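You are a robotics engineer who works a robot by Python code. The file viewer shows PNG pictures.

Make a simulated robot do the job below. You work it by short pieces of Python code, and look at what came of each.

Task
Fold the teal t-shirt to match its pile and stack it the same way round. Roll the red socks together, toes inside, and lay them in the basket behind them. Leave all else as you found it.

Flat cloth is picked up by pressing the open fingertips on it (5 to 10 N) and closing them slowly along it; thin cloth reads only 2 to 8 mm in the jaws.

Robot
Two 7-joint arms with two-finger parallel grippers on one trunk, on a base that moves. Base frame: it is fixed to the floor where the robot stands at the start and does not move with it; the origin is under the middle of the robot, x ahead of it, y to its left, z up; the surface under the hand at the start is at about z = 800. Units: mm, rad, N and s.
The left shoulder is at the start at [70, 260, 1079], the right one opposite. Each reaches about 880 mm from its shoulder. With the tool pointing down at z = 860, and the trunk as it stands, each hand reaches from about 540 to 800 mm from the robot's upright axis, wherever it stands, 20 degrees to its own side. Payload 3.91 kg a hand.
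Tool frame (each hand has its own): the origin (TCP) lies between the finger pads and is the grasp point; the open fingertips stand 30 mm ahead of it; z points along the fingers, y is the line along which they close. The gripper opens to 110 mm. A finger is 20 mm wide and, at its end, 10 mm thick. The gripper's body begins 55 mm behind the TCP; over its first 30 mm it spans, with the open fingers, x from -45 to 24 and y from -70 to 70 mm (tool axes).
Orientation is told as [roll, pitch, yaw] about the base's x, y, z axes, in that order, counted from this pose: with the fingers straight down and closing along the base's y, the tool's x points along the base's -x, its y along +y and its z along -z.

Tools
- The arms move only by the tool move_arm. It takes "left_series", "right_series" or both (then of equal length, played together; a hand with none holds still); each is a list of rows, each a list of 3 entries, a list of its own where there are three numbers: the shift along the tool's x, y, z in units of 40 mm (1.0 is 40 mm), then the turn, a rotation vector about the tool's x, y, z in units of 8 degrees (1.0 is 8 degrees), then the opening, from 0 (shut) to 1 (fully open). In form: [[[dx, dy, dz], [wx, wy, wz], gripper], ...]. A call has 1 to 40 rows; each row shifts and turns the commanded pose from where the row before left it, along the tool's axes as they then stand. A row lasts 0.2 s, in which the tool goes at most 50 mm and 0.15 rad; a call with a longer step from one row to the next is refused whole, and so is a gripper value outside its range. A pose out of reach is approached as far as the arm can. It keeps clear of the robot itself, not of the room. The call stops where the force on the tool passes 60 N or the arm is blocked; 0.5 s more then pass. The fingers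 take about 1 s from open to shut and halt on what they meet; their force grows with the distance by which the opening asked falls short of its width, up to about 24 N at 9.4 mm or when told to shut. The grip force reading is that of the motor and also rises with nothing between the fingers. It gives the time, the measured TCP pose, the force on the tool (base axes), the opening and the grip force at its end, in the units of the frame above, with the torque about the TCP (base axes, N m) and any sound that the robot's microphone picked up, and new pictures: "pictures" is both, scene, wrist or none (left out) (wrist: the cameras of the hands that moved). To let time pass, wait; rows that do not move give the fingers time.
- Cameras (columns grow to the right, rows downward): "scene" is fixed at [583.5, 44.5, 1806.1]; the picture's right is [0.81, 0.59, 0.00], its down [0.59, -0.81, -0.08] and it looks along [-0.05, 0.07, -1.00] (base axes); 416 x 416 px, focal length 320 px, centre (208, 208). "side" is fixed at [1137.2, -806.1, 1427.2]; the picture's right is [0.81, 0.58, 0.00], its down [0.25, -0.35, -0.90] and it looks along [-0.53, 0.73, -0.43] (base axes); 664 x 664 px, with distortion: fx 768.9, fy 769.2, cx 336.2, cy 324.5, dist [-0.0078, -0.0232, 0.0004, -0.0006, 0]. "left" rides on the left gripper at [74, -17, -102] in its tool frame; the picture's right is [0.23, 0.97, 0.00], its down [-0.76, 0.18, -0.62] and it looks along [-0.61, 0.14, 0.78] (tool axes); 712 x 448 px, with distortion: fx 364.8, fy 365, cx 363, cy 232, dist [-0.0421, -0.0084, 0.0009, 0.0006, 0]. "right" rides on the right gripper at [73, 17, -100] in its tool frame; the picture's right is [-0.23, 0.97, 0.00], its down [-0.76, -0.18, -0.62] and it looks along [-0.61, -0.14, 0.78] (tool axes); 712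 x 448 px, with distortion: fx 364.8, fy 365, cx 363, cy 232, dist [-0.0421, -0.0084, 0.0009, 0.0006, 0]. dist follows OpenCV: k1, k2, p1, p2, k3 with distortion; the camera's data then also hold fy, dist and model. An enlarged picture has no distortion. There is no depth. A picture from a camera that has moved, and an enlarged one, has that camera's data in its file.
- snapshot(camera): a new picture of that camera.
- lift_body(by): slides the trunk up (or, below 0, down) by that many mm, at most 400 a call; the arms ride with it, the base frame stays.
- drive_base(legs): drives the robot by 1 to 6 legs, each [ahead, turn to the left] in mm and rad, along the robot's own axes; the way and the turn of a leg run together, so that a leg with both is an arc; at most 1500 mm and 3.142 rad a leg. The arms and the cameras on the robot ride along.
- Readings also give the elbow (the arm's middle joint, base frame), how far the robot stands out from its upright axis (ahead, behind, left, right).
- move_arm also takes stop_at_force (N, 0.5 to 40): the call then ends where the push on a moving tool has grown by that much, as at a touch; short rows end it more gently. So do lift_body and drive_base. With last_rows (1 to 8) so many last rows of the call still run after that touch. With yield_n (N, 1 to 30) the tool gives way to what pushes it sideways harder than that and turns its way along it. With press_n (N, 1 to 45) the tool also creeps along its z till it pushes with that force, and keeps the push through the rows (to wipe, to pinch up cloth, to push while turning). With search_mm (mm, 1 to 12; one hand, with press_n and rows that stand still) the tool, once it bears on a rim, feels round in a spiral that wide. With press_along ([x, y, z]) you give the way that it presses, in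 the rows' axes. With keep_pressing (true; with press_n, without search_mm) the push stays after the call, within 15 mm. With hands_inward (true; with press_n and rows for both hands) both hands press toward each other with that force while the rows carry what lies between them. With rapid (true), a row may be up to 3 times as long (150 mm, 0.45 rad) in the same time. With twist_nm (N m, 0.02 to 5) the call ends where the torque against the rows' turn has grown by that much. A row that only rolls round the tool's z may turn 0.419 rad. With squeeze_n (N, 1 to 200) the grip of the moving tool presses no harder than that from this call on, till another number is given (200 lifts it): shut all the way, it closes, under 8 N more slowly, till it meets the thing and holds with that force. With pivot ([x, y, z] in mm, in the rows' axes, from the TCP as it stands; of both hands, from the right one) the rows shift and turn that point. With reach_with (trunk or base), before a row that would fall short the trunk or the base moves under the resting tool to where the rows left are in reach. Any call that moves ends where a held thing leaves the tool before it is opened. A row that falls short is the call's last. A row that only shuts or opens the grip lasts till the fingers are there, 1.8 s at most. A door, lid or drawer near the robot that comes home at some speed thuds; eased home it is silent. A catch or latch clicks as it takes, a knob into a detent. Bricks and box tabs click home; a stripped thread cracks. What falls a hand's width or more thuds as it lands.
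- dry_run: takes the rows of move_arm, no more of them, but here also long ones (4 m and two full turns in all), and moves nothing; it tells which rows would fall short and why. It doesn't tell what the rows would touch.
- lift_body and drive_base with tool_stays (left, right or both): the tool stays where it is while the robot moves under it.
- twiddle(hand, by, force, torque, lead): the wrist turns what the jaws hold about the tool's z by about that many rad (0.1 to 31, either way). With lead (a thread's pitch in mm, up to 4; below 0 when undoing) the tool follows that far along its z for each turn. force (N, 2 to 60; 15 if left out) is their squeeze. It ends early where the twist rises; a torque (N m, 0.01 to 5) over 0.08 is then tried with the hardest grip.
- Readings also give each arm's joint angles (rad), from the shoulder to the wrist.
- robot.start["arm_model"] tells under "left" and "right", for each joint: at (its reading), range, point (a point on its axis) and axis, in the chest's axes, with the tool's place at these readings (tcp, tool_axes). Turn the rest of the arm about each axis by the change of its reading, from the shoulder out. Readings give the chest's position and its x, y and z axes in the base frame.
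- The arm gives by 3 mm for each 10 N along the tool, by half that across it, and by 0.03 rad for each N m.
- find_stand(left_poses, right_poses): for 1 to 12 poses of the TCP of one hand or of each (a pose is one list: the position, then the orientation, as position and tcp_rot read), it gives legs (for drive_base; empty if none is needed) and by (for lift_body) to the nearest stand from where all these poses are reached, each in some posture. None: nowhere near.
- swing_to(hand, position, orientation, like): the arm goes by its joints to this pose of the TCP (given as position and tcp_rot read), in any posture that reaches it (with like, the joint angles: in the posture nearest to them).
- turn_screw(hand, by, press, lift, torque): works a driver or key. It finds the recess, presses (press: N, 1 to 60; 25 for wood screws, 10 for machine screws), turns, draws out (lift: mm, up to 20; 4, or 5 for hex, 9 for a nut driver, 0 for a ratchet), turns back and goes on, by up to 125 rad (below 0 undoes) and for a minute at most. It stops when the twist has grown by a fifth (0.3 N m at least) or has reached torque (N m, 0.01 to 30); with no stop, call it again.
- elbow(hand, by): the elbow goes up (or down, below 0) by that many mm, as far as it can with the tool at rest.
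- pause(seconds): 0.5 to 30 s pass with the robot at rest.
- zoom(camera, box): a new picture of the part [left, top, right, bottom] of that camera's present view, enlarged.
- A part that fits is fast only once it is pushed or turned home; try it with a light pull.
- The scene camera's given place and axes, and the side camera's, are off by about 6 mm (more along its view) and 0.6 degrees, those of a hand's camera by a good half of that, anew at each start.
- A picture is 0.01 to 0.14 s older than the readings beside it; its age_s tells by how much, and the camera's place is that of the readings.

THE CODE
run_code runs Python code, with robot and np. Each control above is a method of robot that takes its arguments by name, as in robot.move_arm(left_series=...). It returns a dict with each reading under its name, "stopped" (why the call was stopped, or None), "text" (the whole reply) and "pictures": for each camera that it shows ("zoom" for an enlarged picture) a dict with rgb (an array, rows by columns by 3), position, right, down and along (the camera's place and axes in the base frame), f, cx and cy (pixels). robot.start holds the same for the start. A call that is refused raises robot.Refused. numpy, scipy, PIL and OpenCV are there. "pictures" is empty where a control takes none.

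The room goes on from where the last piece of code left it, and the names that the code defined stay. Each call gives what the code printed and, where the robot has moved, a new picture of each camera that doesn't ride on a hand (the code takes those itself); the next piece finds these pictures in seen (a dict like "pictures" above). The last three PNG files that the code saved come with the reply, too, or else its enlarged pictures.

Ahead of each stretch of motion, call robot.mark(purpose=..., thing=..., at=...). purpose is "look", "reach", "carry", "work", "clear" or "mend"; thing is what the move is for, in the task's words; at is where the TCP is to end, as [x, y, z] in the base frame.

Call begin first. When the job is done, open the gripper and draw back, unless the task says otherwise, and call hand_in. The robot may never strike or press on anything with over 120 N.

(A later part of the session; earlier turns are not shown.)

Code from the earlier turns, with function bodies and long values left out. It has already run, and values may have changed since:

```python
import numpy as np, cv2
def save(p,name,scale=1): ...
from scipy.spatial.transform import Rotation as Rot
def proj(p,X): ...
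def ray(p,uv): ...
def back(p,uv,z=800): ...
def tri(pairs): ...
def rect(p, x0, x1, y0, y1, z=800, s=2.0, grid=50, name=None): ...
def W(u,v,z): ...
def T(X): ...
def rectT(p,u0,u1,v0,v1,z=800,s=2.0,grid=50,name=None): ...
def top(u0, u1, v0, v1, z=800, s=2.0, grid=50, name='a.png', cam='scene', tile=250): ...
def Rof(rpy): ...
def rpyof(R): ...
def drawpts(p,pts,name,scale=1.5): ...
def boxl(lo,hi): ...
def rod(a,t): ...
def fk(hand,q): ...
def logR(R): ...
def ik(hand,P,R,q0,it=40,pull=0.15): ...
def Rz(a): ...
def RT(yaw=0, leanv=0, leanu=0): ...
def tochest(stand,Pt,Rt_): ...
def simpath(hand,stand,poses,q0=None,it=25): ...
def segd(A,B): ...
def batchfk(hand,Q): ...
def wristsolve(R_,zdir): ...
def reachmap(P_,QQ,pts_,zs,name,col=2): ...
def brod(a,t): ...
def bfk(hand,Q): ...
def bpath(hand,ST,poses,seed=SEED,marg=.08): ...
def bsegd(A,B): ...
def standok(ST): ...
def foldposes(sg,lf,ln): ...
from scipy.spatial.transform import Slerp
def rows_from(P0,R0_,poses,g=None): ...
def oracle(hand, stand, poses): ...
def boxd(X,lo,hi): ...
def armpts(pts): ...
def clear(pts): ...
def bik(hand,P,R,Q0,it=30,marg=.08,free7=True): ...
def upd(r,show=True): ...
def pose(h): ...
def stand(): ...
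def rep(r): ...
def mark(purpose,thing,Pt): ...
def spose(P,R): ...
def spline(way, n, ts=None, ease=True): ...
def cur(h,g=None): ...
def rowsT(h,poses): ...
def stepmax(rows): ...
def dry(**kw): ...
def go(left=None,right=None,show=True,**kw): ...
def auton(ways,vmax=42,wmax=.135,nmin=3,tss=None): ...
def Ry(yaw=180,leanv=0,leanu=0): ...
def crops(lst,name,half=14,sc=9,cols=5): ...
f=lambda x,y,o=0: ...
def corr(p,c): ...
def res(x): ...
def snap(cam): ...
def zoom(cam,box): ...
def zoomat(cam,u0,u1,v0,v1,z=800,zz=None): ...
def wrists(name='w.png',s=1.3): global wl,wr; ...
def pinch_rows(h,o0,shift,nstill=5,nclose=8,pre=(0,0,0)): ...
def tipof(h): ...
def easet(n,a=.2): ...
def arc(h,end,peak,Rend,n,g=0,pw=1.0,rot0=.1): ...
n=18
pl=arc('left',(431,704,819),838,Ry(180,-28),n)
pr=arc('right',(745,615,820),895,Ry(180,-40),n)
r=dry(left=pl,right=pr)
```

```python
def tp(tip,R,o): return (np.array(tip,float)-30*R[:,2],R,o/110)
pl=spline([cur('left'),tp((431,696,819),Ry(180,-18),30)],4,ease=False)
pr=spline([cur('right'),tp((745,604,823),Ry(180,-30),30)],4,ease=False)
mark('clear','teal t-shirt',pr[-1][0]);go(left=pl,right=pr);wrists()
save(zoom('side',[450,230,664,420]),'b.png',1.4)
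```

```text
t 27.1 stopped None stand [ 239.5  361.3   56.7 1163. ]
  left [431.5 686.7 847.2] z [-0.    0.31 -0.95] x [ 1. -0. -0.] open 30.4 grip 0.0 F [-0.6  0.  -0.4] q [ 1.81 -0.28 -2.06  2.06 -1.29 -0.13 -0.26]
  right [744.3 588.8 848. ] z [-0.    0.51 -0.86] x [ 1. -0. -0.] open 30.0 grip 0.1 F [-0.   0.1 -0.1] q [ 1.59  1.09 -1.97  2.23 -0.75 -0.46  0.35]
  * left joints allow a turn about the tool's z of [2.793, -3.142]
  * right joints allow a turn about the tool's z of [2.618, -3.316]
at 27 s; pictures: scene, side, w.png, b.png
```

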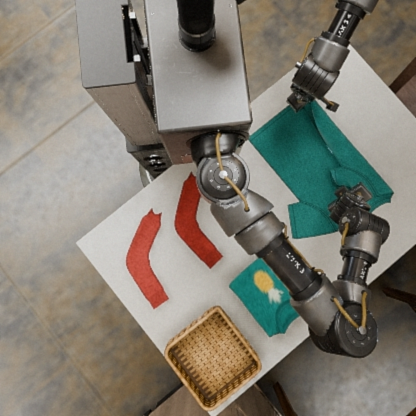

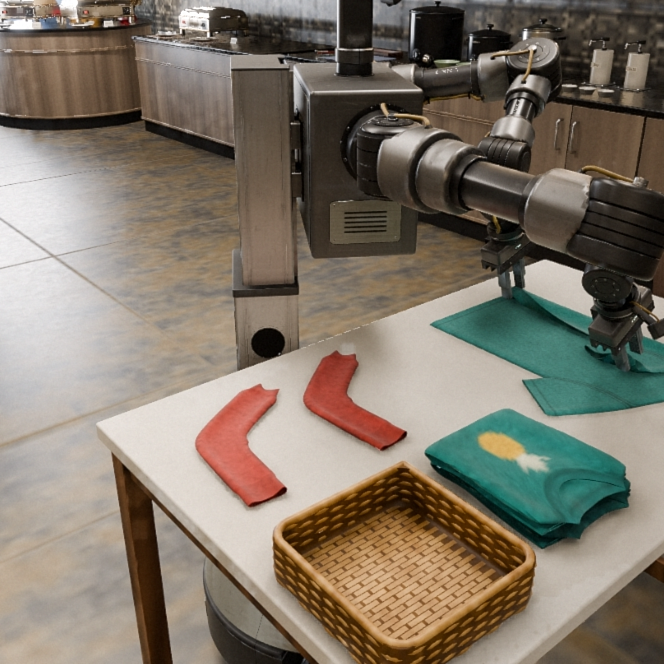

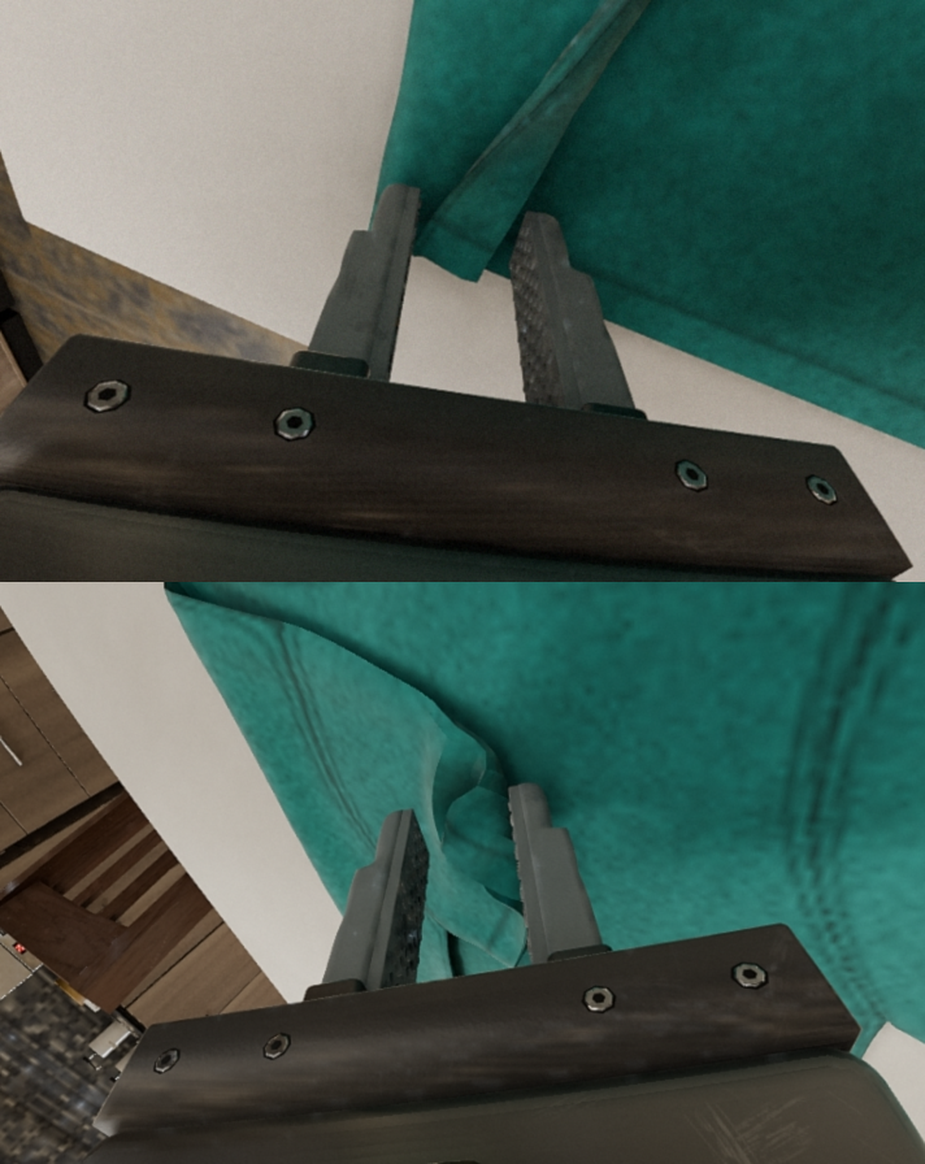

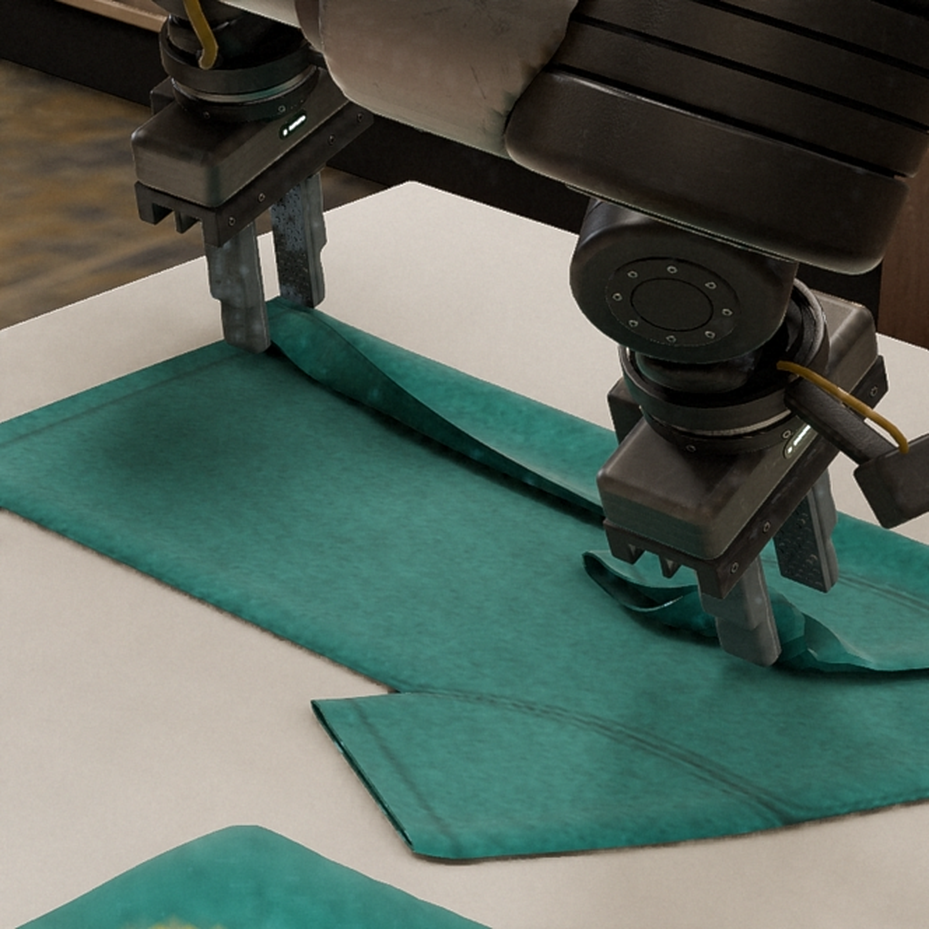

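```python
def fp(pt,R,o,dirv):
    # pose that puts the inner corner of the fingertip on the side 'dirv' at pt
    y=R[:,1]*np.sign(R[:,1]@np.array(dirv,float));return tp(np.array(pt,float)-y*o/2,R,o)
L=[cur('left'),fp((431,718,814),Ry(180,2),46,(0,1,0)),fp((431,700,809),Ry(180,5),50,(0,1,0)),fp((431,658,809),Ry(180,5),50,(0,1,0)),fp((431,645,830),Ry(180,5),50,(0,1,0))]
Rr=[cur('right'),fp((742,632,816),Ry(180,-4),46,(0,1,0)),fp((740,612,809),Ry(180,3),50,(0,1,0)),fp((738,565,809),Ry(180,3),50,(0,1,0)),fp((738,545,832),Ry(180,0),50,(0,1,0))]
ts=[0,1.2,1.8,2.9,3.5]
pl=spline(L,16,ts);pr=spline(Rr,16,ts)
print(stepmax(rowsT('left',pl)),stepmax(rowsT('right',pr)))
r=dry(left=pl,right=pr)
if 'every row' in r['text']:
    mark('work','teal t-shirt',pr[-1][0]);go(left=pl,right=pr);wrists()
    save(zoom('side',[450,230,664,420]),'b.png',1.4);top(350,900,350,850,z=803,s=2,name='a.png')
```

```text
(np.float64(11.0), np.float64(0.078)) (np.float64(12.1), np.float64(0.102))
dry: every row is in reach
t 31.0 stopped None stand [ 239.5  361.3   56.7 1162.4]
  left [430.6 622.6 862.4] z [ 0.   -0.09 -1.  ] x [ 1. -0.  0.] open 49.5 grip 0.0 F [0.3 0.3 0.1] q [ 1.75 -0.11 -1.9   2.1  -1.09  0.01 -0.39]
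  right [738.3 520.2 863.1] z [ 0. -0. -1.] x [ 1. -0.  0.] open 50.2 grip 0.1 F [ 0.1  0.1 -0.1] q [ 1.79  0.89 -2.04  2.23 -1.25 -0.07  0.72]
  * left joints allow a turn about the tool's z of [2.618, -3.316]
  * right joints allow a turn about the tool's z of [2.269, -3.665]
at 31 s; pictures: scene, side, w.png, b.png, a.png
```

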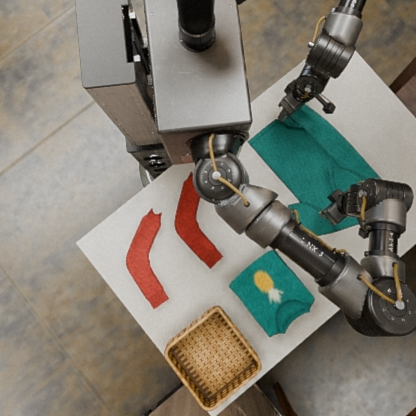

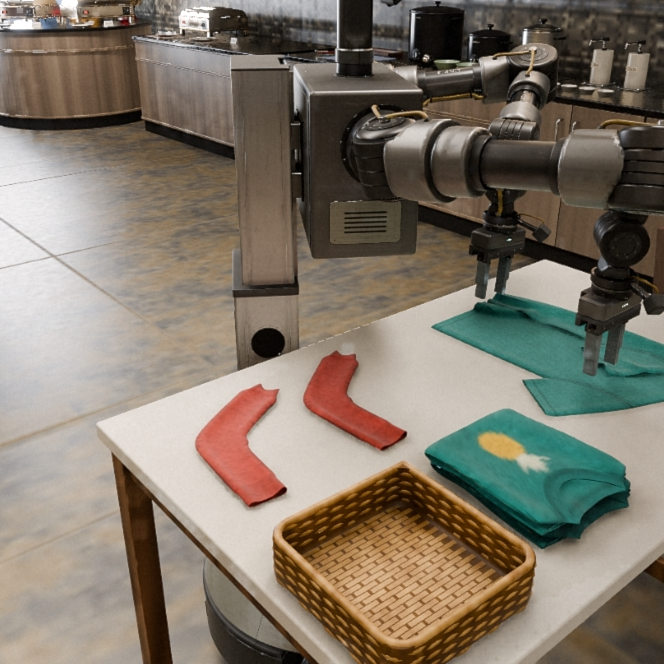

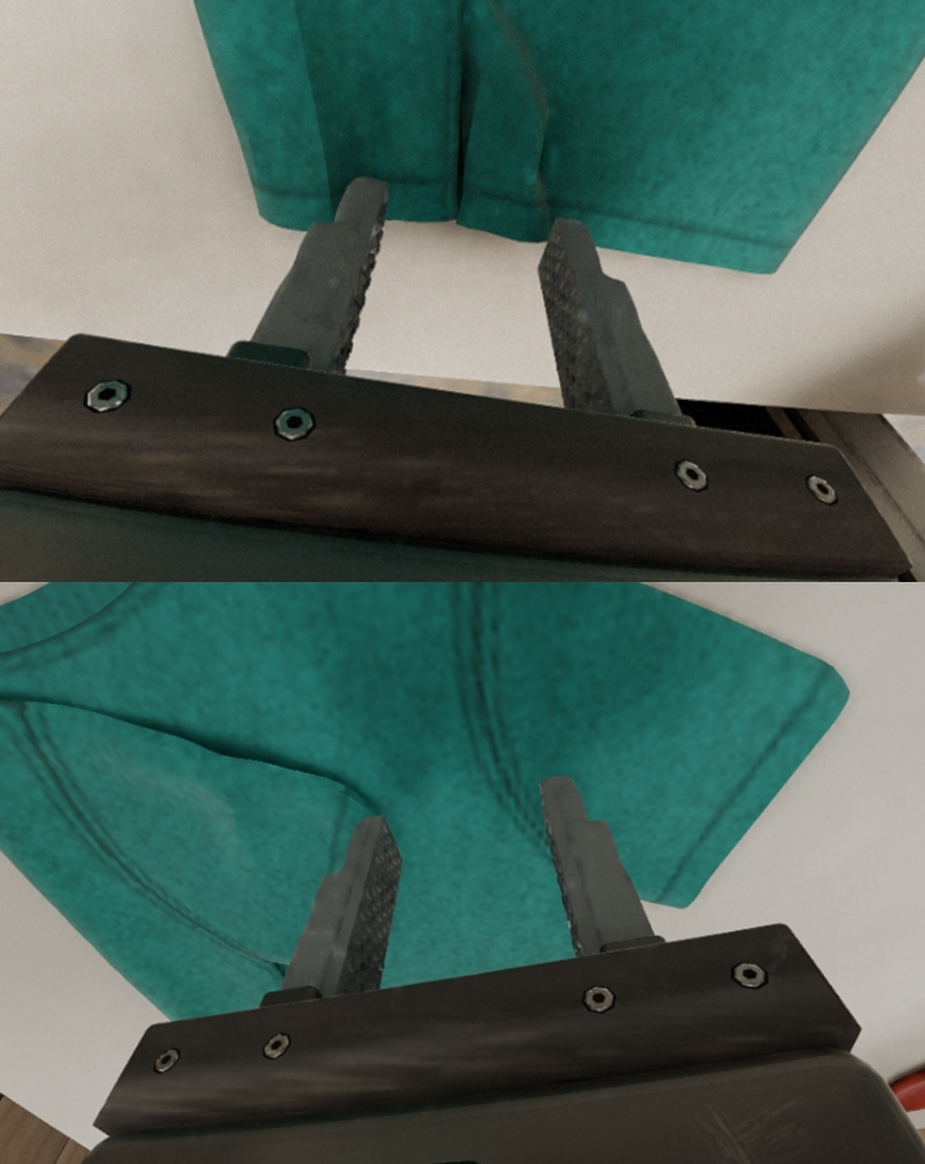

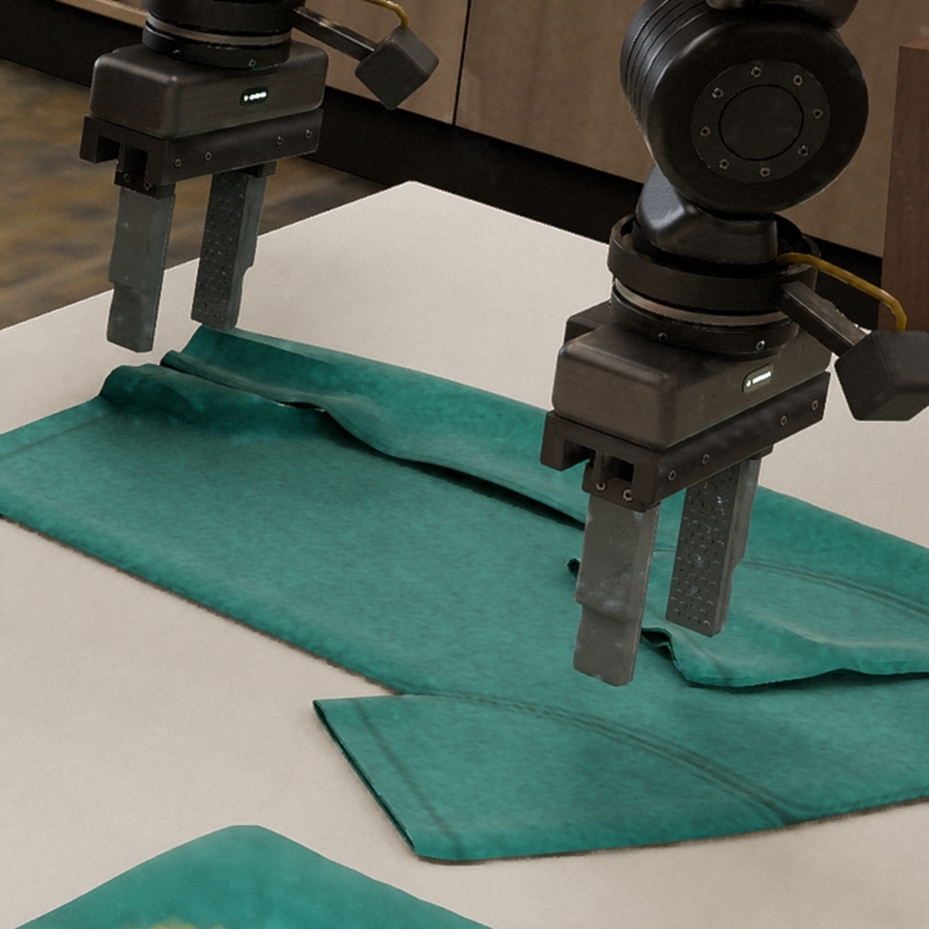

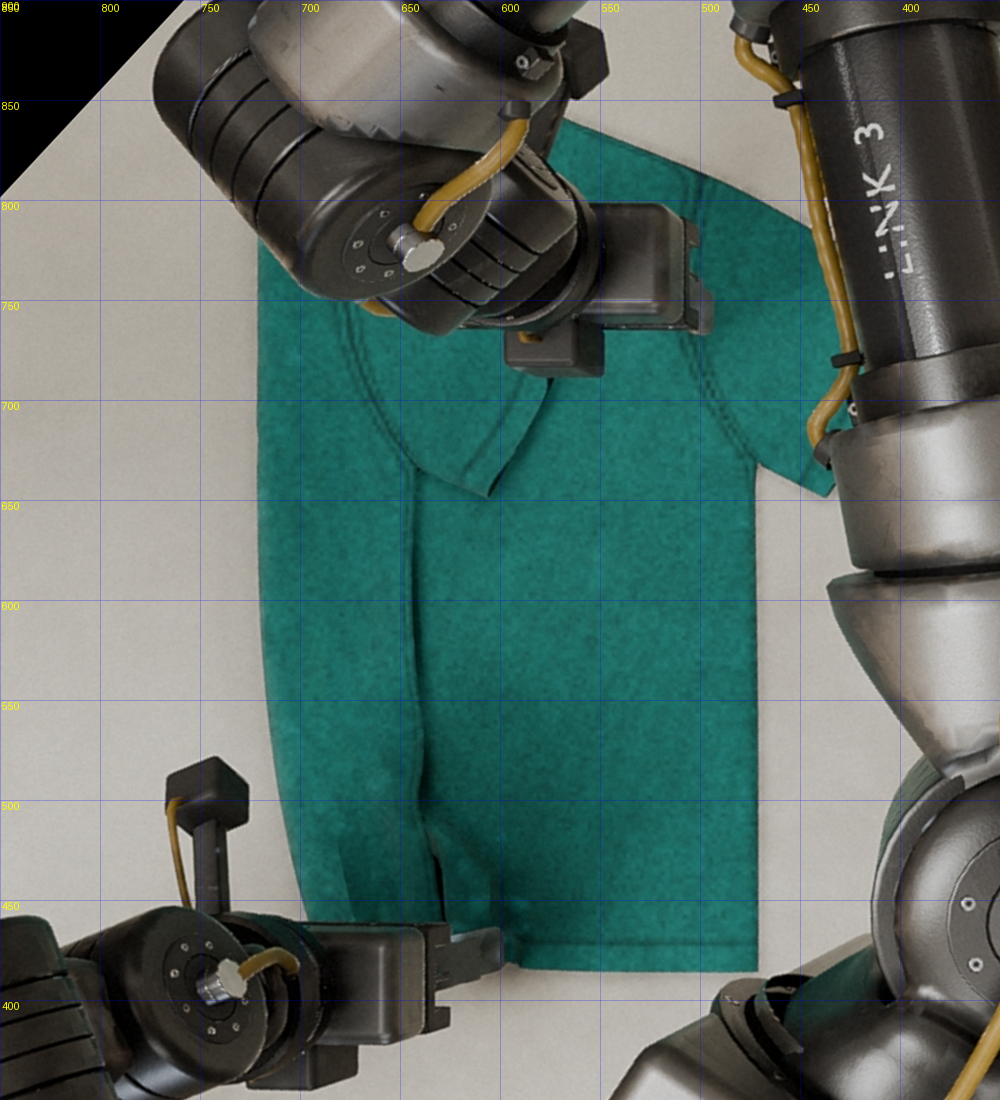

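```python
rectT(wl,390,520,450,750,z=805,s=4,grid=20,name='a.png')
save(zoom('side',[465,275,585,355]),'b.png',1.5)
save(zoom('left',[150,0,470,230]),'c.png',1.5)
```

```text
at 31 s; pictures: a.png, b.png, c.png
```

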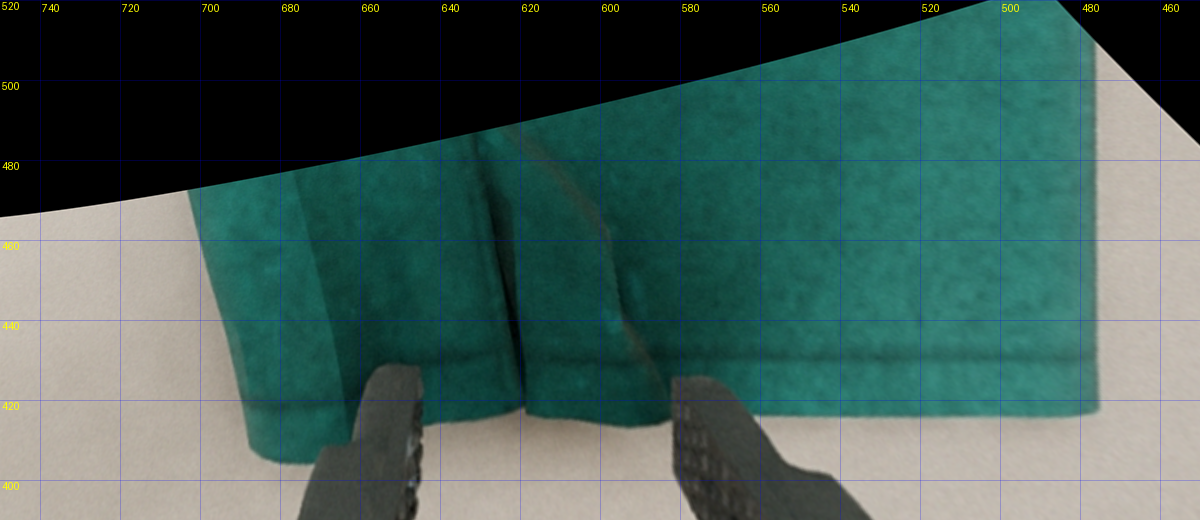

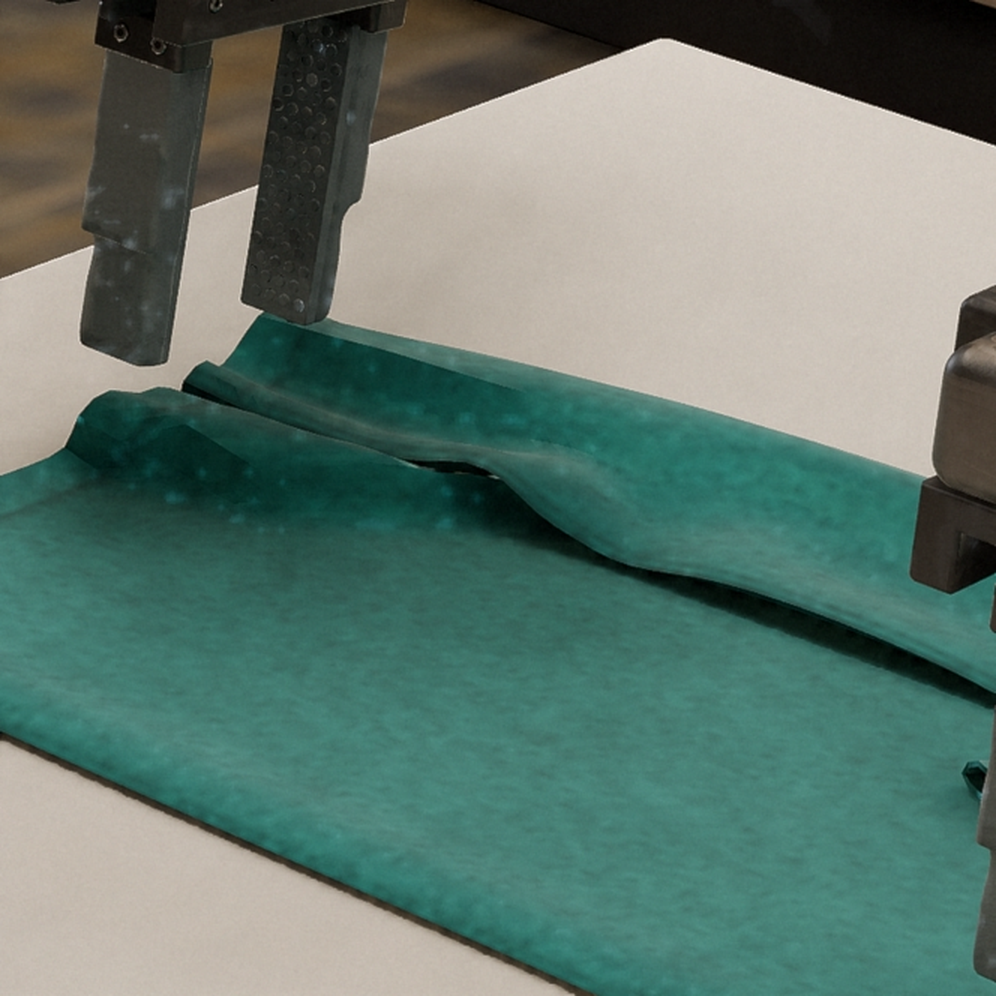

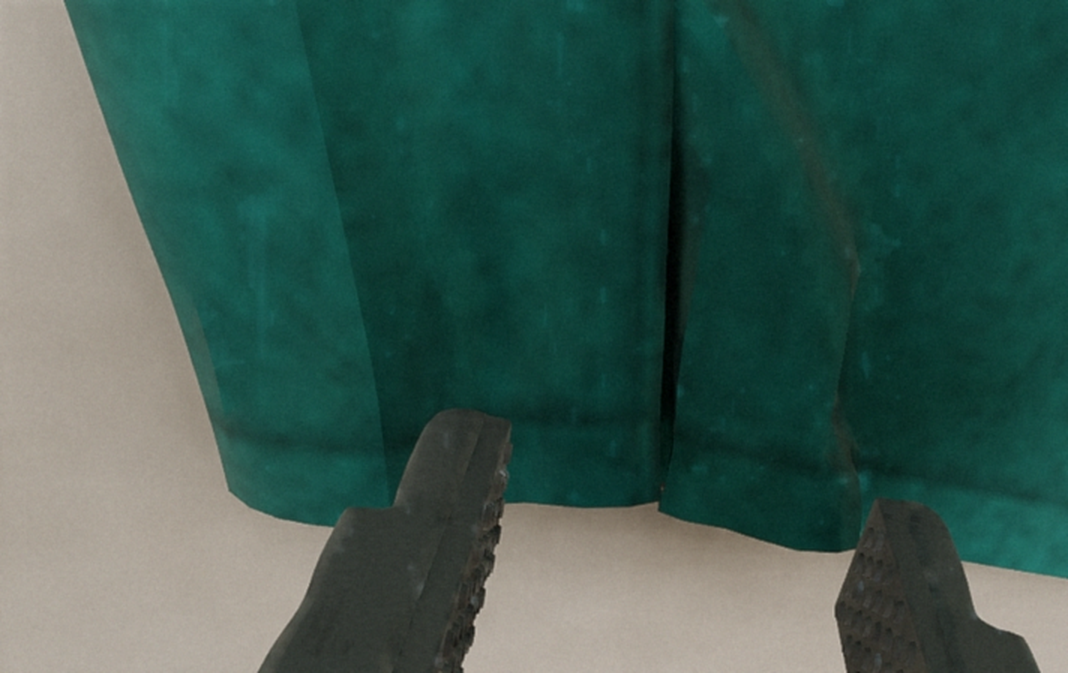

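```python
mark('mend','teal t-shirt',(434,688,835))
go(left=spline([cur('left'),tp((436,648,826),Ry(),0),tp((438,652,812),Ry(),0)],5),show=False)
P,R=pose('left');rows=[(P,R,0)]*4+[(P+np.array([-4,37,0])*t,R,0) for t in easet(7)]
go(left=rows,press_n=3);wrists()
top(350,900,350,850,z=803,s=2,name='a.png')
save(zoom('side',[465,275,585,355]),'b.png',1.5)
```

```text
t 35.0 stopped None stand [ 239.5  361.3   56.7 1162.4]
  left [433.9 689.  835.2] z [ 0.  0. -1.] x [ 1. -0.  0.] open 0.0 grip 18.6 F [ 0.2 -0.7  0.9] q [ 1.72 -0.04 -2.    2.   -1.11 -0.04 -0.56]
  right [738.5 519.9 862.5] z [ 0. -0. -1.] x [ 1. -0.  0.] open 50.2 grip 0.0 F [ 0.   0.2 -0.2] q [ 1.79  0.89 -2.04  2.23 -1.25 -0.07  0.72]
  * left joints allow a turn about the tool's z of [2.443, -3.491]
at 35 s; pictures: scene, side, w.png, a.png, b.png
```

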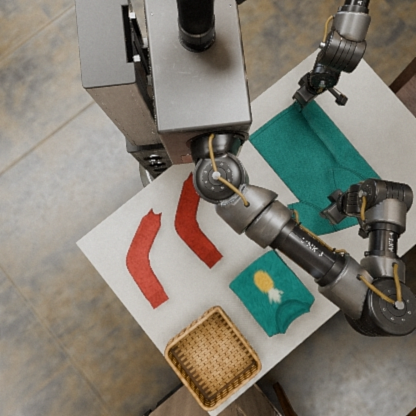

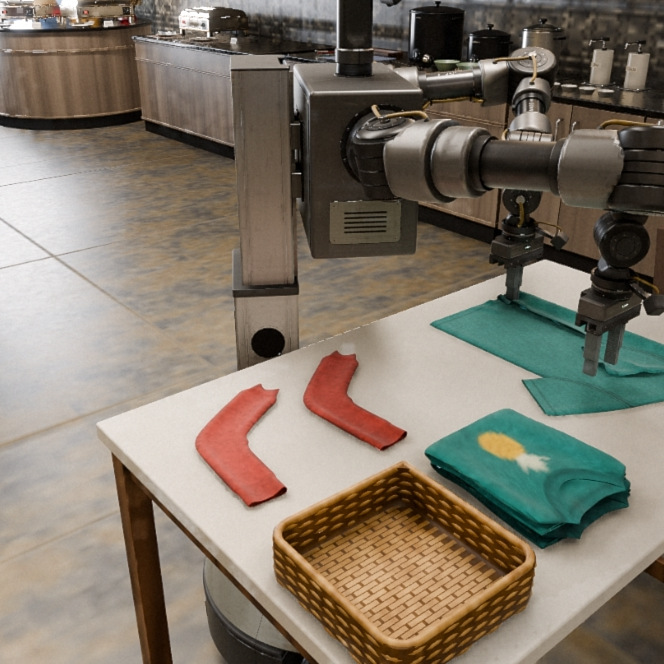

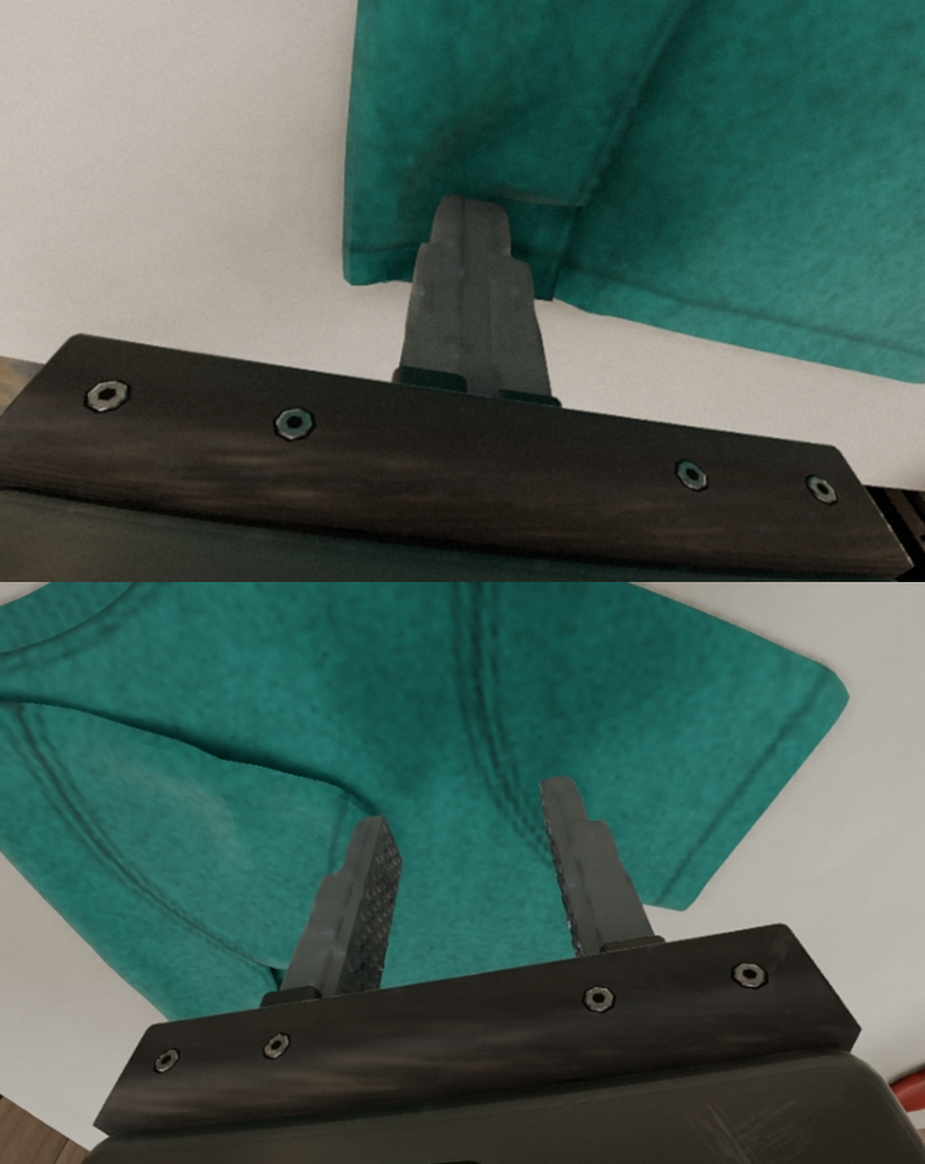

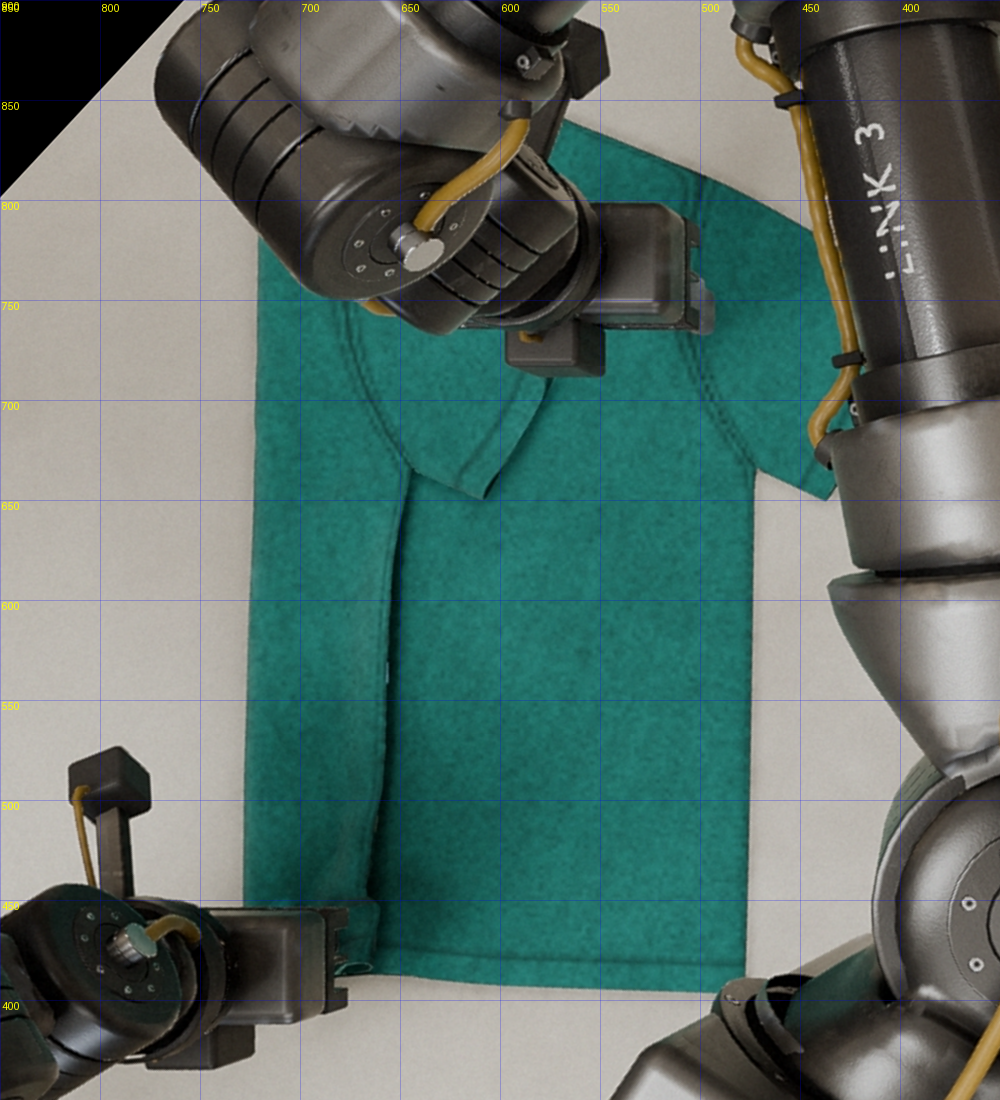

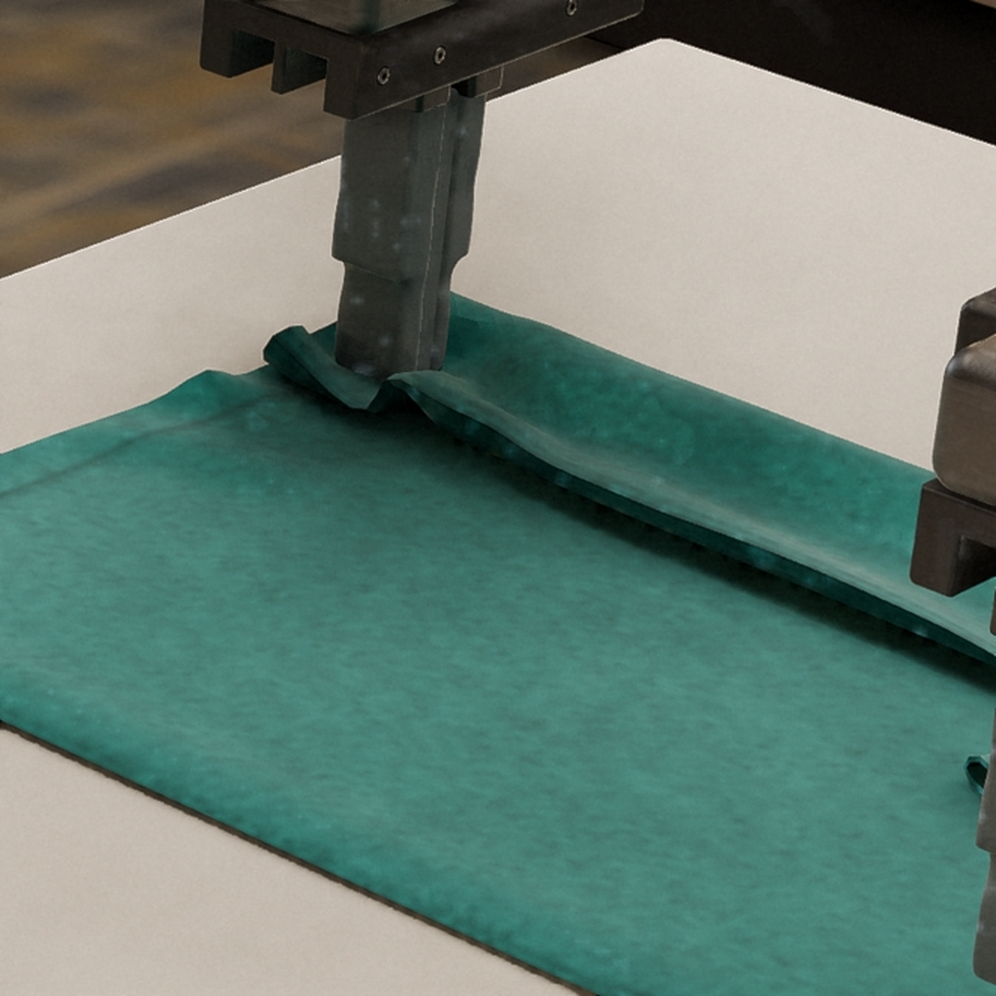

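```python
u0,v0,_,zc=stand()
g=np.array([[u0,v0,h,z] for z in (1163,1210,1260) for h in range(30,54,3)],float)
for lf,ln in((10,45),(20,45)):
    far=[tp((738,408,802),Ry(),0)[:2],tp((738,548,900),Ry(180,lf*.6),0)[:2],tp((738,668,818),Ry(180,lf),0)[:2],tp((738,730,812),Ry(180,0),0)[:2]]
    near=[tp((428,495,802),Ry(),0)[:2],tp((428,553,845),Ry(180,ln*.5),0)[:2],tp((428,595,816),Ry(180,ln),0)[:2],tp((428,640,830),Ry(180,ln*.6),0)[:2]]
    A=bpath('right',g,far,marg=.03);B=bpath('left',g,near,marg=.03);E=np.array([x[1] for x in A+B]).T
    for gg,e in zip(g,E): print(lf,gg[2:],np.round(e))
```

```text
10 [  30. 1163.] [ 0.  0. 31. 67.  0.  7.  0.  0.]
10 [  33. 1163.] [0. 0. 0. 9. 0. 0. 0. 0.]
10 [  36. 1163.] [0. 0. 0. 0. 0. 0. 0. 0.]
10 [  39. 1163.] [0. 0. 0. 0. 4. 0. 0. 0.]
10 [  42. 1163.] [0. 0. 0. 0. 8. 0. 0. 0.]
10 [  45. 1163.] [0. 0. 0. 0. 7. 0. 0. 0.]
10 [  48. 1163.] [ 0.  0.  0.  0. 12.  0.  0.  0.]
10 [  51. 1163.] [ 0.  0.  0.  0. 22.  0.  0.  0.]
10 [  30. 1210.] [ 0.  0. 47. 92.  0.  0.  0.  0.]
10 [  33. 1210.] [ 0.  0.  6. 15.  0.  0.  0.  0.]
10 [  36. 1210.] [0. 0. 0. 0. 0. 0. 0. 0.]
10 [  39. 1210.] [0. 0. 0. 0. 0. 0. 0. 0.]
10 [  42. 1210.] [0. 0. 0. 0. 7. 0. 0. 0.]
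10 [  45. 1210.] [0. 0. 0. 0. 8. 0. 0. 0.]
10 [  48. 1210.] [ 0.  0.  0.  0. 10.  0.  0.  0.]
10 [  51. 1210.] [ 0.  0.  0.  0. 20.  0.  0.  0.]
10 [  30. 1260.] [ 0.  0. 42. 53.  0.  0.  0.  0.]
10 [  33. 1260.] [ 0.  0. 17. 27.  0.  0.  0.  0.]
10 [  36. 1260.] [0. 0. 0. 2. 0. 0. 0. 0.]
10 [  39. 1260.] [0. 0. 0. 0. 0. 0. 0. 0.]
10 [  42. 1260.] [0. 0. 0. 0. 0. 0. 0. 0.]
10 [  45. 1260.] [0. 0. 0. 0. 8. 0. 0. 0.]
10 [  48. 1260.] [ 0.  0.  0.  0. 13.  0.  0.  0.]
10 [  51. 1260.] [ 0.  0.  0.  0. 16.  0.  0.  0.]
20 [  30. 1163.] [ 0.  0. 77. 76.  0.  7.  0.  0.]
20 [  33. 1163.] [ 0.  0. 60.  9.  0.  0.  0.  0.]
20 [  36. 1163.] [ 0.  0. 34.  0.  0.  0.  0.  0.]
20 [  39. 1163.] [ 0.  0. 12.  0.  4.  0.  0.  0.]
20 [  42. 1163.] [0. 0. 0. 0. 8. 0. 0. 0.]
20 [  45. 1163.] [0. 0. 0. 0. 7. 0. 0. 0.]
20 [  48. 1163.] [ 0.  0.  0.  0. 12.  0.  0.  0.]
20 [  51. 1163.] [ 0.  0.  0.  0. 22.  0.  0.  0.]
20 [  30. 1210.] [ 0.  0. 83. 89.  0.  0.  0.  0.]
20 [  33. 1210.] [ 0.  0. 64. 15.  0.  0.  0.  0.]
20 [  36. 1210.] [ 0.  0. 39.  0.  0.  0.  0.  0.]
20 [  39. 1210.] [ 0.  0. 19.  0.  0.  0.  0.  0.]
20 [  42. 1210.] [0. 0. 0. 0. 7. 0. 0. 0.]
20 [  45. 1210.] [0. 0. 0. 0. 8. 0. 0. 0.]
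20 [  48. 1210.] [ 0.  0.  0.  0. 10.  0.  0.  0.]
20 [  51. 1210.] [ 0.  0.  0.  0. 20.  0.  0.  0.]
20 [  30. 1260.] [ 0.  0. 97. 53.  0.  0.  0.  0.]
20 [  33. 1260.] [ 0.  0. 72. 27.  0.  0.  0.  0.]
20 [  36. 1260.] [ 0.  0. 50.  2.  0.  0.  0.  0.]
20 [  39. 1260.] [ 0.  0. 32.  0.  0.  0.  0.  0.]
20 [  42. 1260.] [ 0.  0. 16.  0.  0.  0.  0.  0.]
20 [  45. 1260.] [0. 0. 0. 0. 8. 0. 0. 0.]
20 [  48. 1260.] [ 0.  0.  0.  0. 13.  0.  0.  0.]
20 [  51. 1260.] [ 0.  0.  0.  0. 16.  0.  0.  0.]
at 35 s; pictures: none, as the robot has not moved
```

```python
mark('reach','teal t-shirt',(430,495,870))
pl,pr=auton([[cur('left'),tp((432,686,825),Ry(),0),tp((415,630,860),Ry(188),28)],[cur('right'),tp((735,540,855),Ry(188),31)]],vmax=25)
go(left=pl,right=pr,show=False)
upd(robot.drive_base(legs=[[-18,float(np.radians(39-stand()[2]))]]))
wrists();top(350,900,350,850,z=803,s=2,name='a.png')
```

```text
t 38.2 stopped None stand [ 228.6  351.    38.8 1163.7]
  left [475.9 550.2 889.5] z [ 0.  0. -1.] x [ 0.99 -0.17  0.  ] open 28.1 grip 0.0 F [ 0.  -0.2 -0.1] q [ 1.82 -0.12 -1.86  2.19 -1.17  0.02 -0.14]
  right [753.7 366.3 884.6] z [-0.  0. -1.] x [ 0.99 -0.17 -0.  ] open 31.0 grip 0.0 F [ 0.2 -0.3 -0.1] q [ 1.84  0.84 -2.03  2.21 -1.25 -0.    0.6 ]
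at 38 s; pictures: scene, side, w.png, a.png
```

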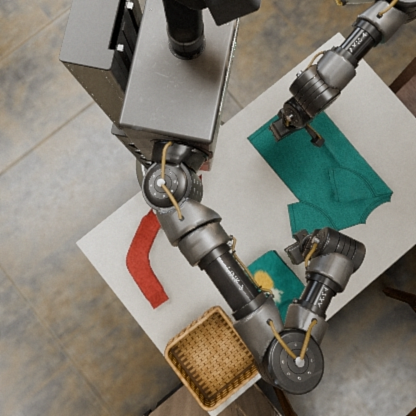

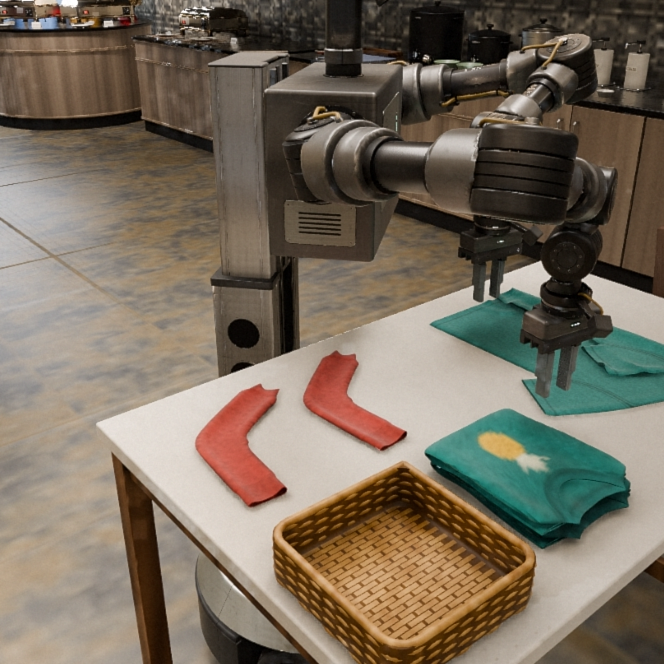

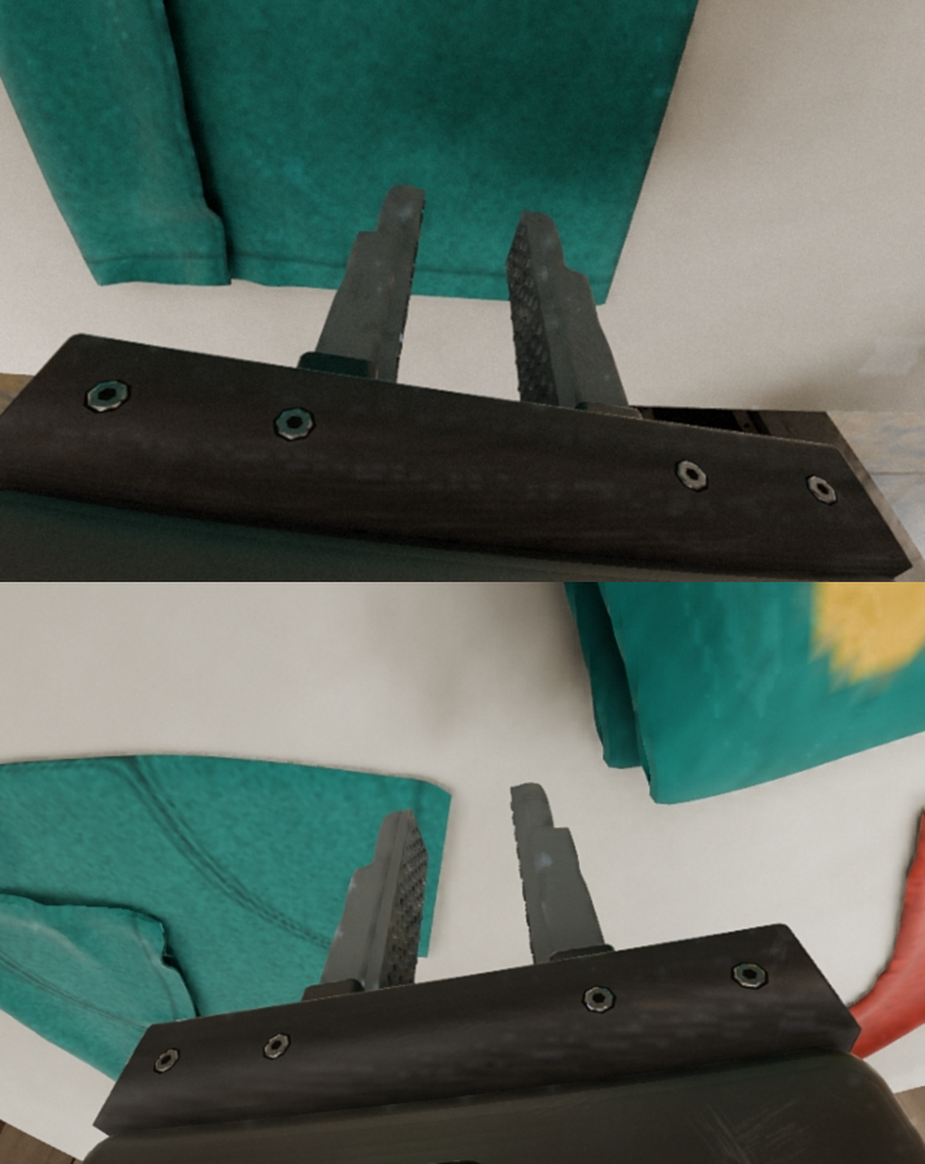

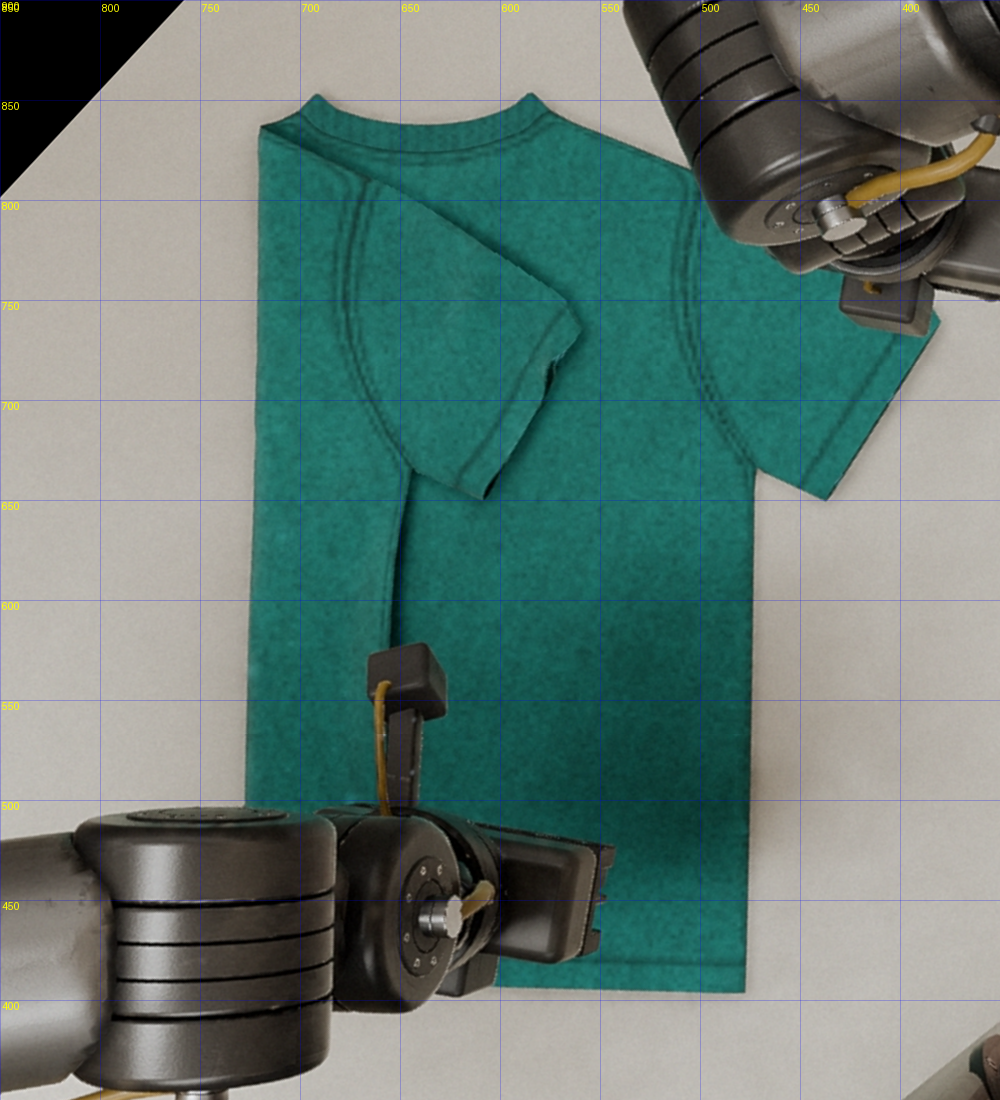

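```python
pl,pr=auton([[cur('left'),tp((432,502,832),Ry(),28),tp((427,497,807),Ry(),28)],[cur('right'),tp((739,404,830),Ry(),31),tp((737,407.5,807),Ry(),31)]],vmax=22)
near=[tp((427,497,801),Ry(),0),tp((427,509,801),Ry(),0),tp((427,553,845),Ry(180,22),0),tp((427,595,816),Ry(180,45),0),tp((427,640,835),Ry(180,25),30)]
far=[tp((737,407.5,801),Ry(),0),tp((737,421,801),Ry(),0),tp((737,548,900),Ry(180,8),0),tp((737,668,820),Ry(180,14),0),tp((737,700,815),Ry(180,-3),40)]
r=dry(left=pl+near,right=pr+far)
if 'every row' in r['text']:
    mark('reach','teal t-shirt',pr[-1][0]);go(left=pl,right=pr);wrists()
```

```text
dry: every row is in reach
t 39.9 stopped None stand [ 228.5  351.1   38.8 1163.7]
  left [427.  497.7 836.5] z [ 0. -0. -1.] x [ 1. -0.  0.] open 28.1 grip 0.0 F [ 0.1  0.2 -0.4] q [ 1.69 -0.31 -1.94  2.26 -1.19 -0.17  0.27]
  right [736.9 408.4 836.7] z [-0.  0. -1.] x [ 1. -0. -0.] open 31.0 grip 0.1 F [-0.2  0.  -0.3] q [ 1.7   0.7  -2.03  2.11 -1.2  -0.09  0.48]
  * left joints allow a turn about the tool's z of [3.142, -2.618]
  * right joints allow a turn about the tool's z of [2.443, -3.491]
at 40 s; pictures: scene, side, w.png
```

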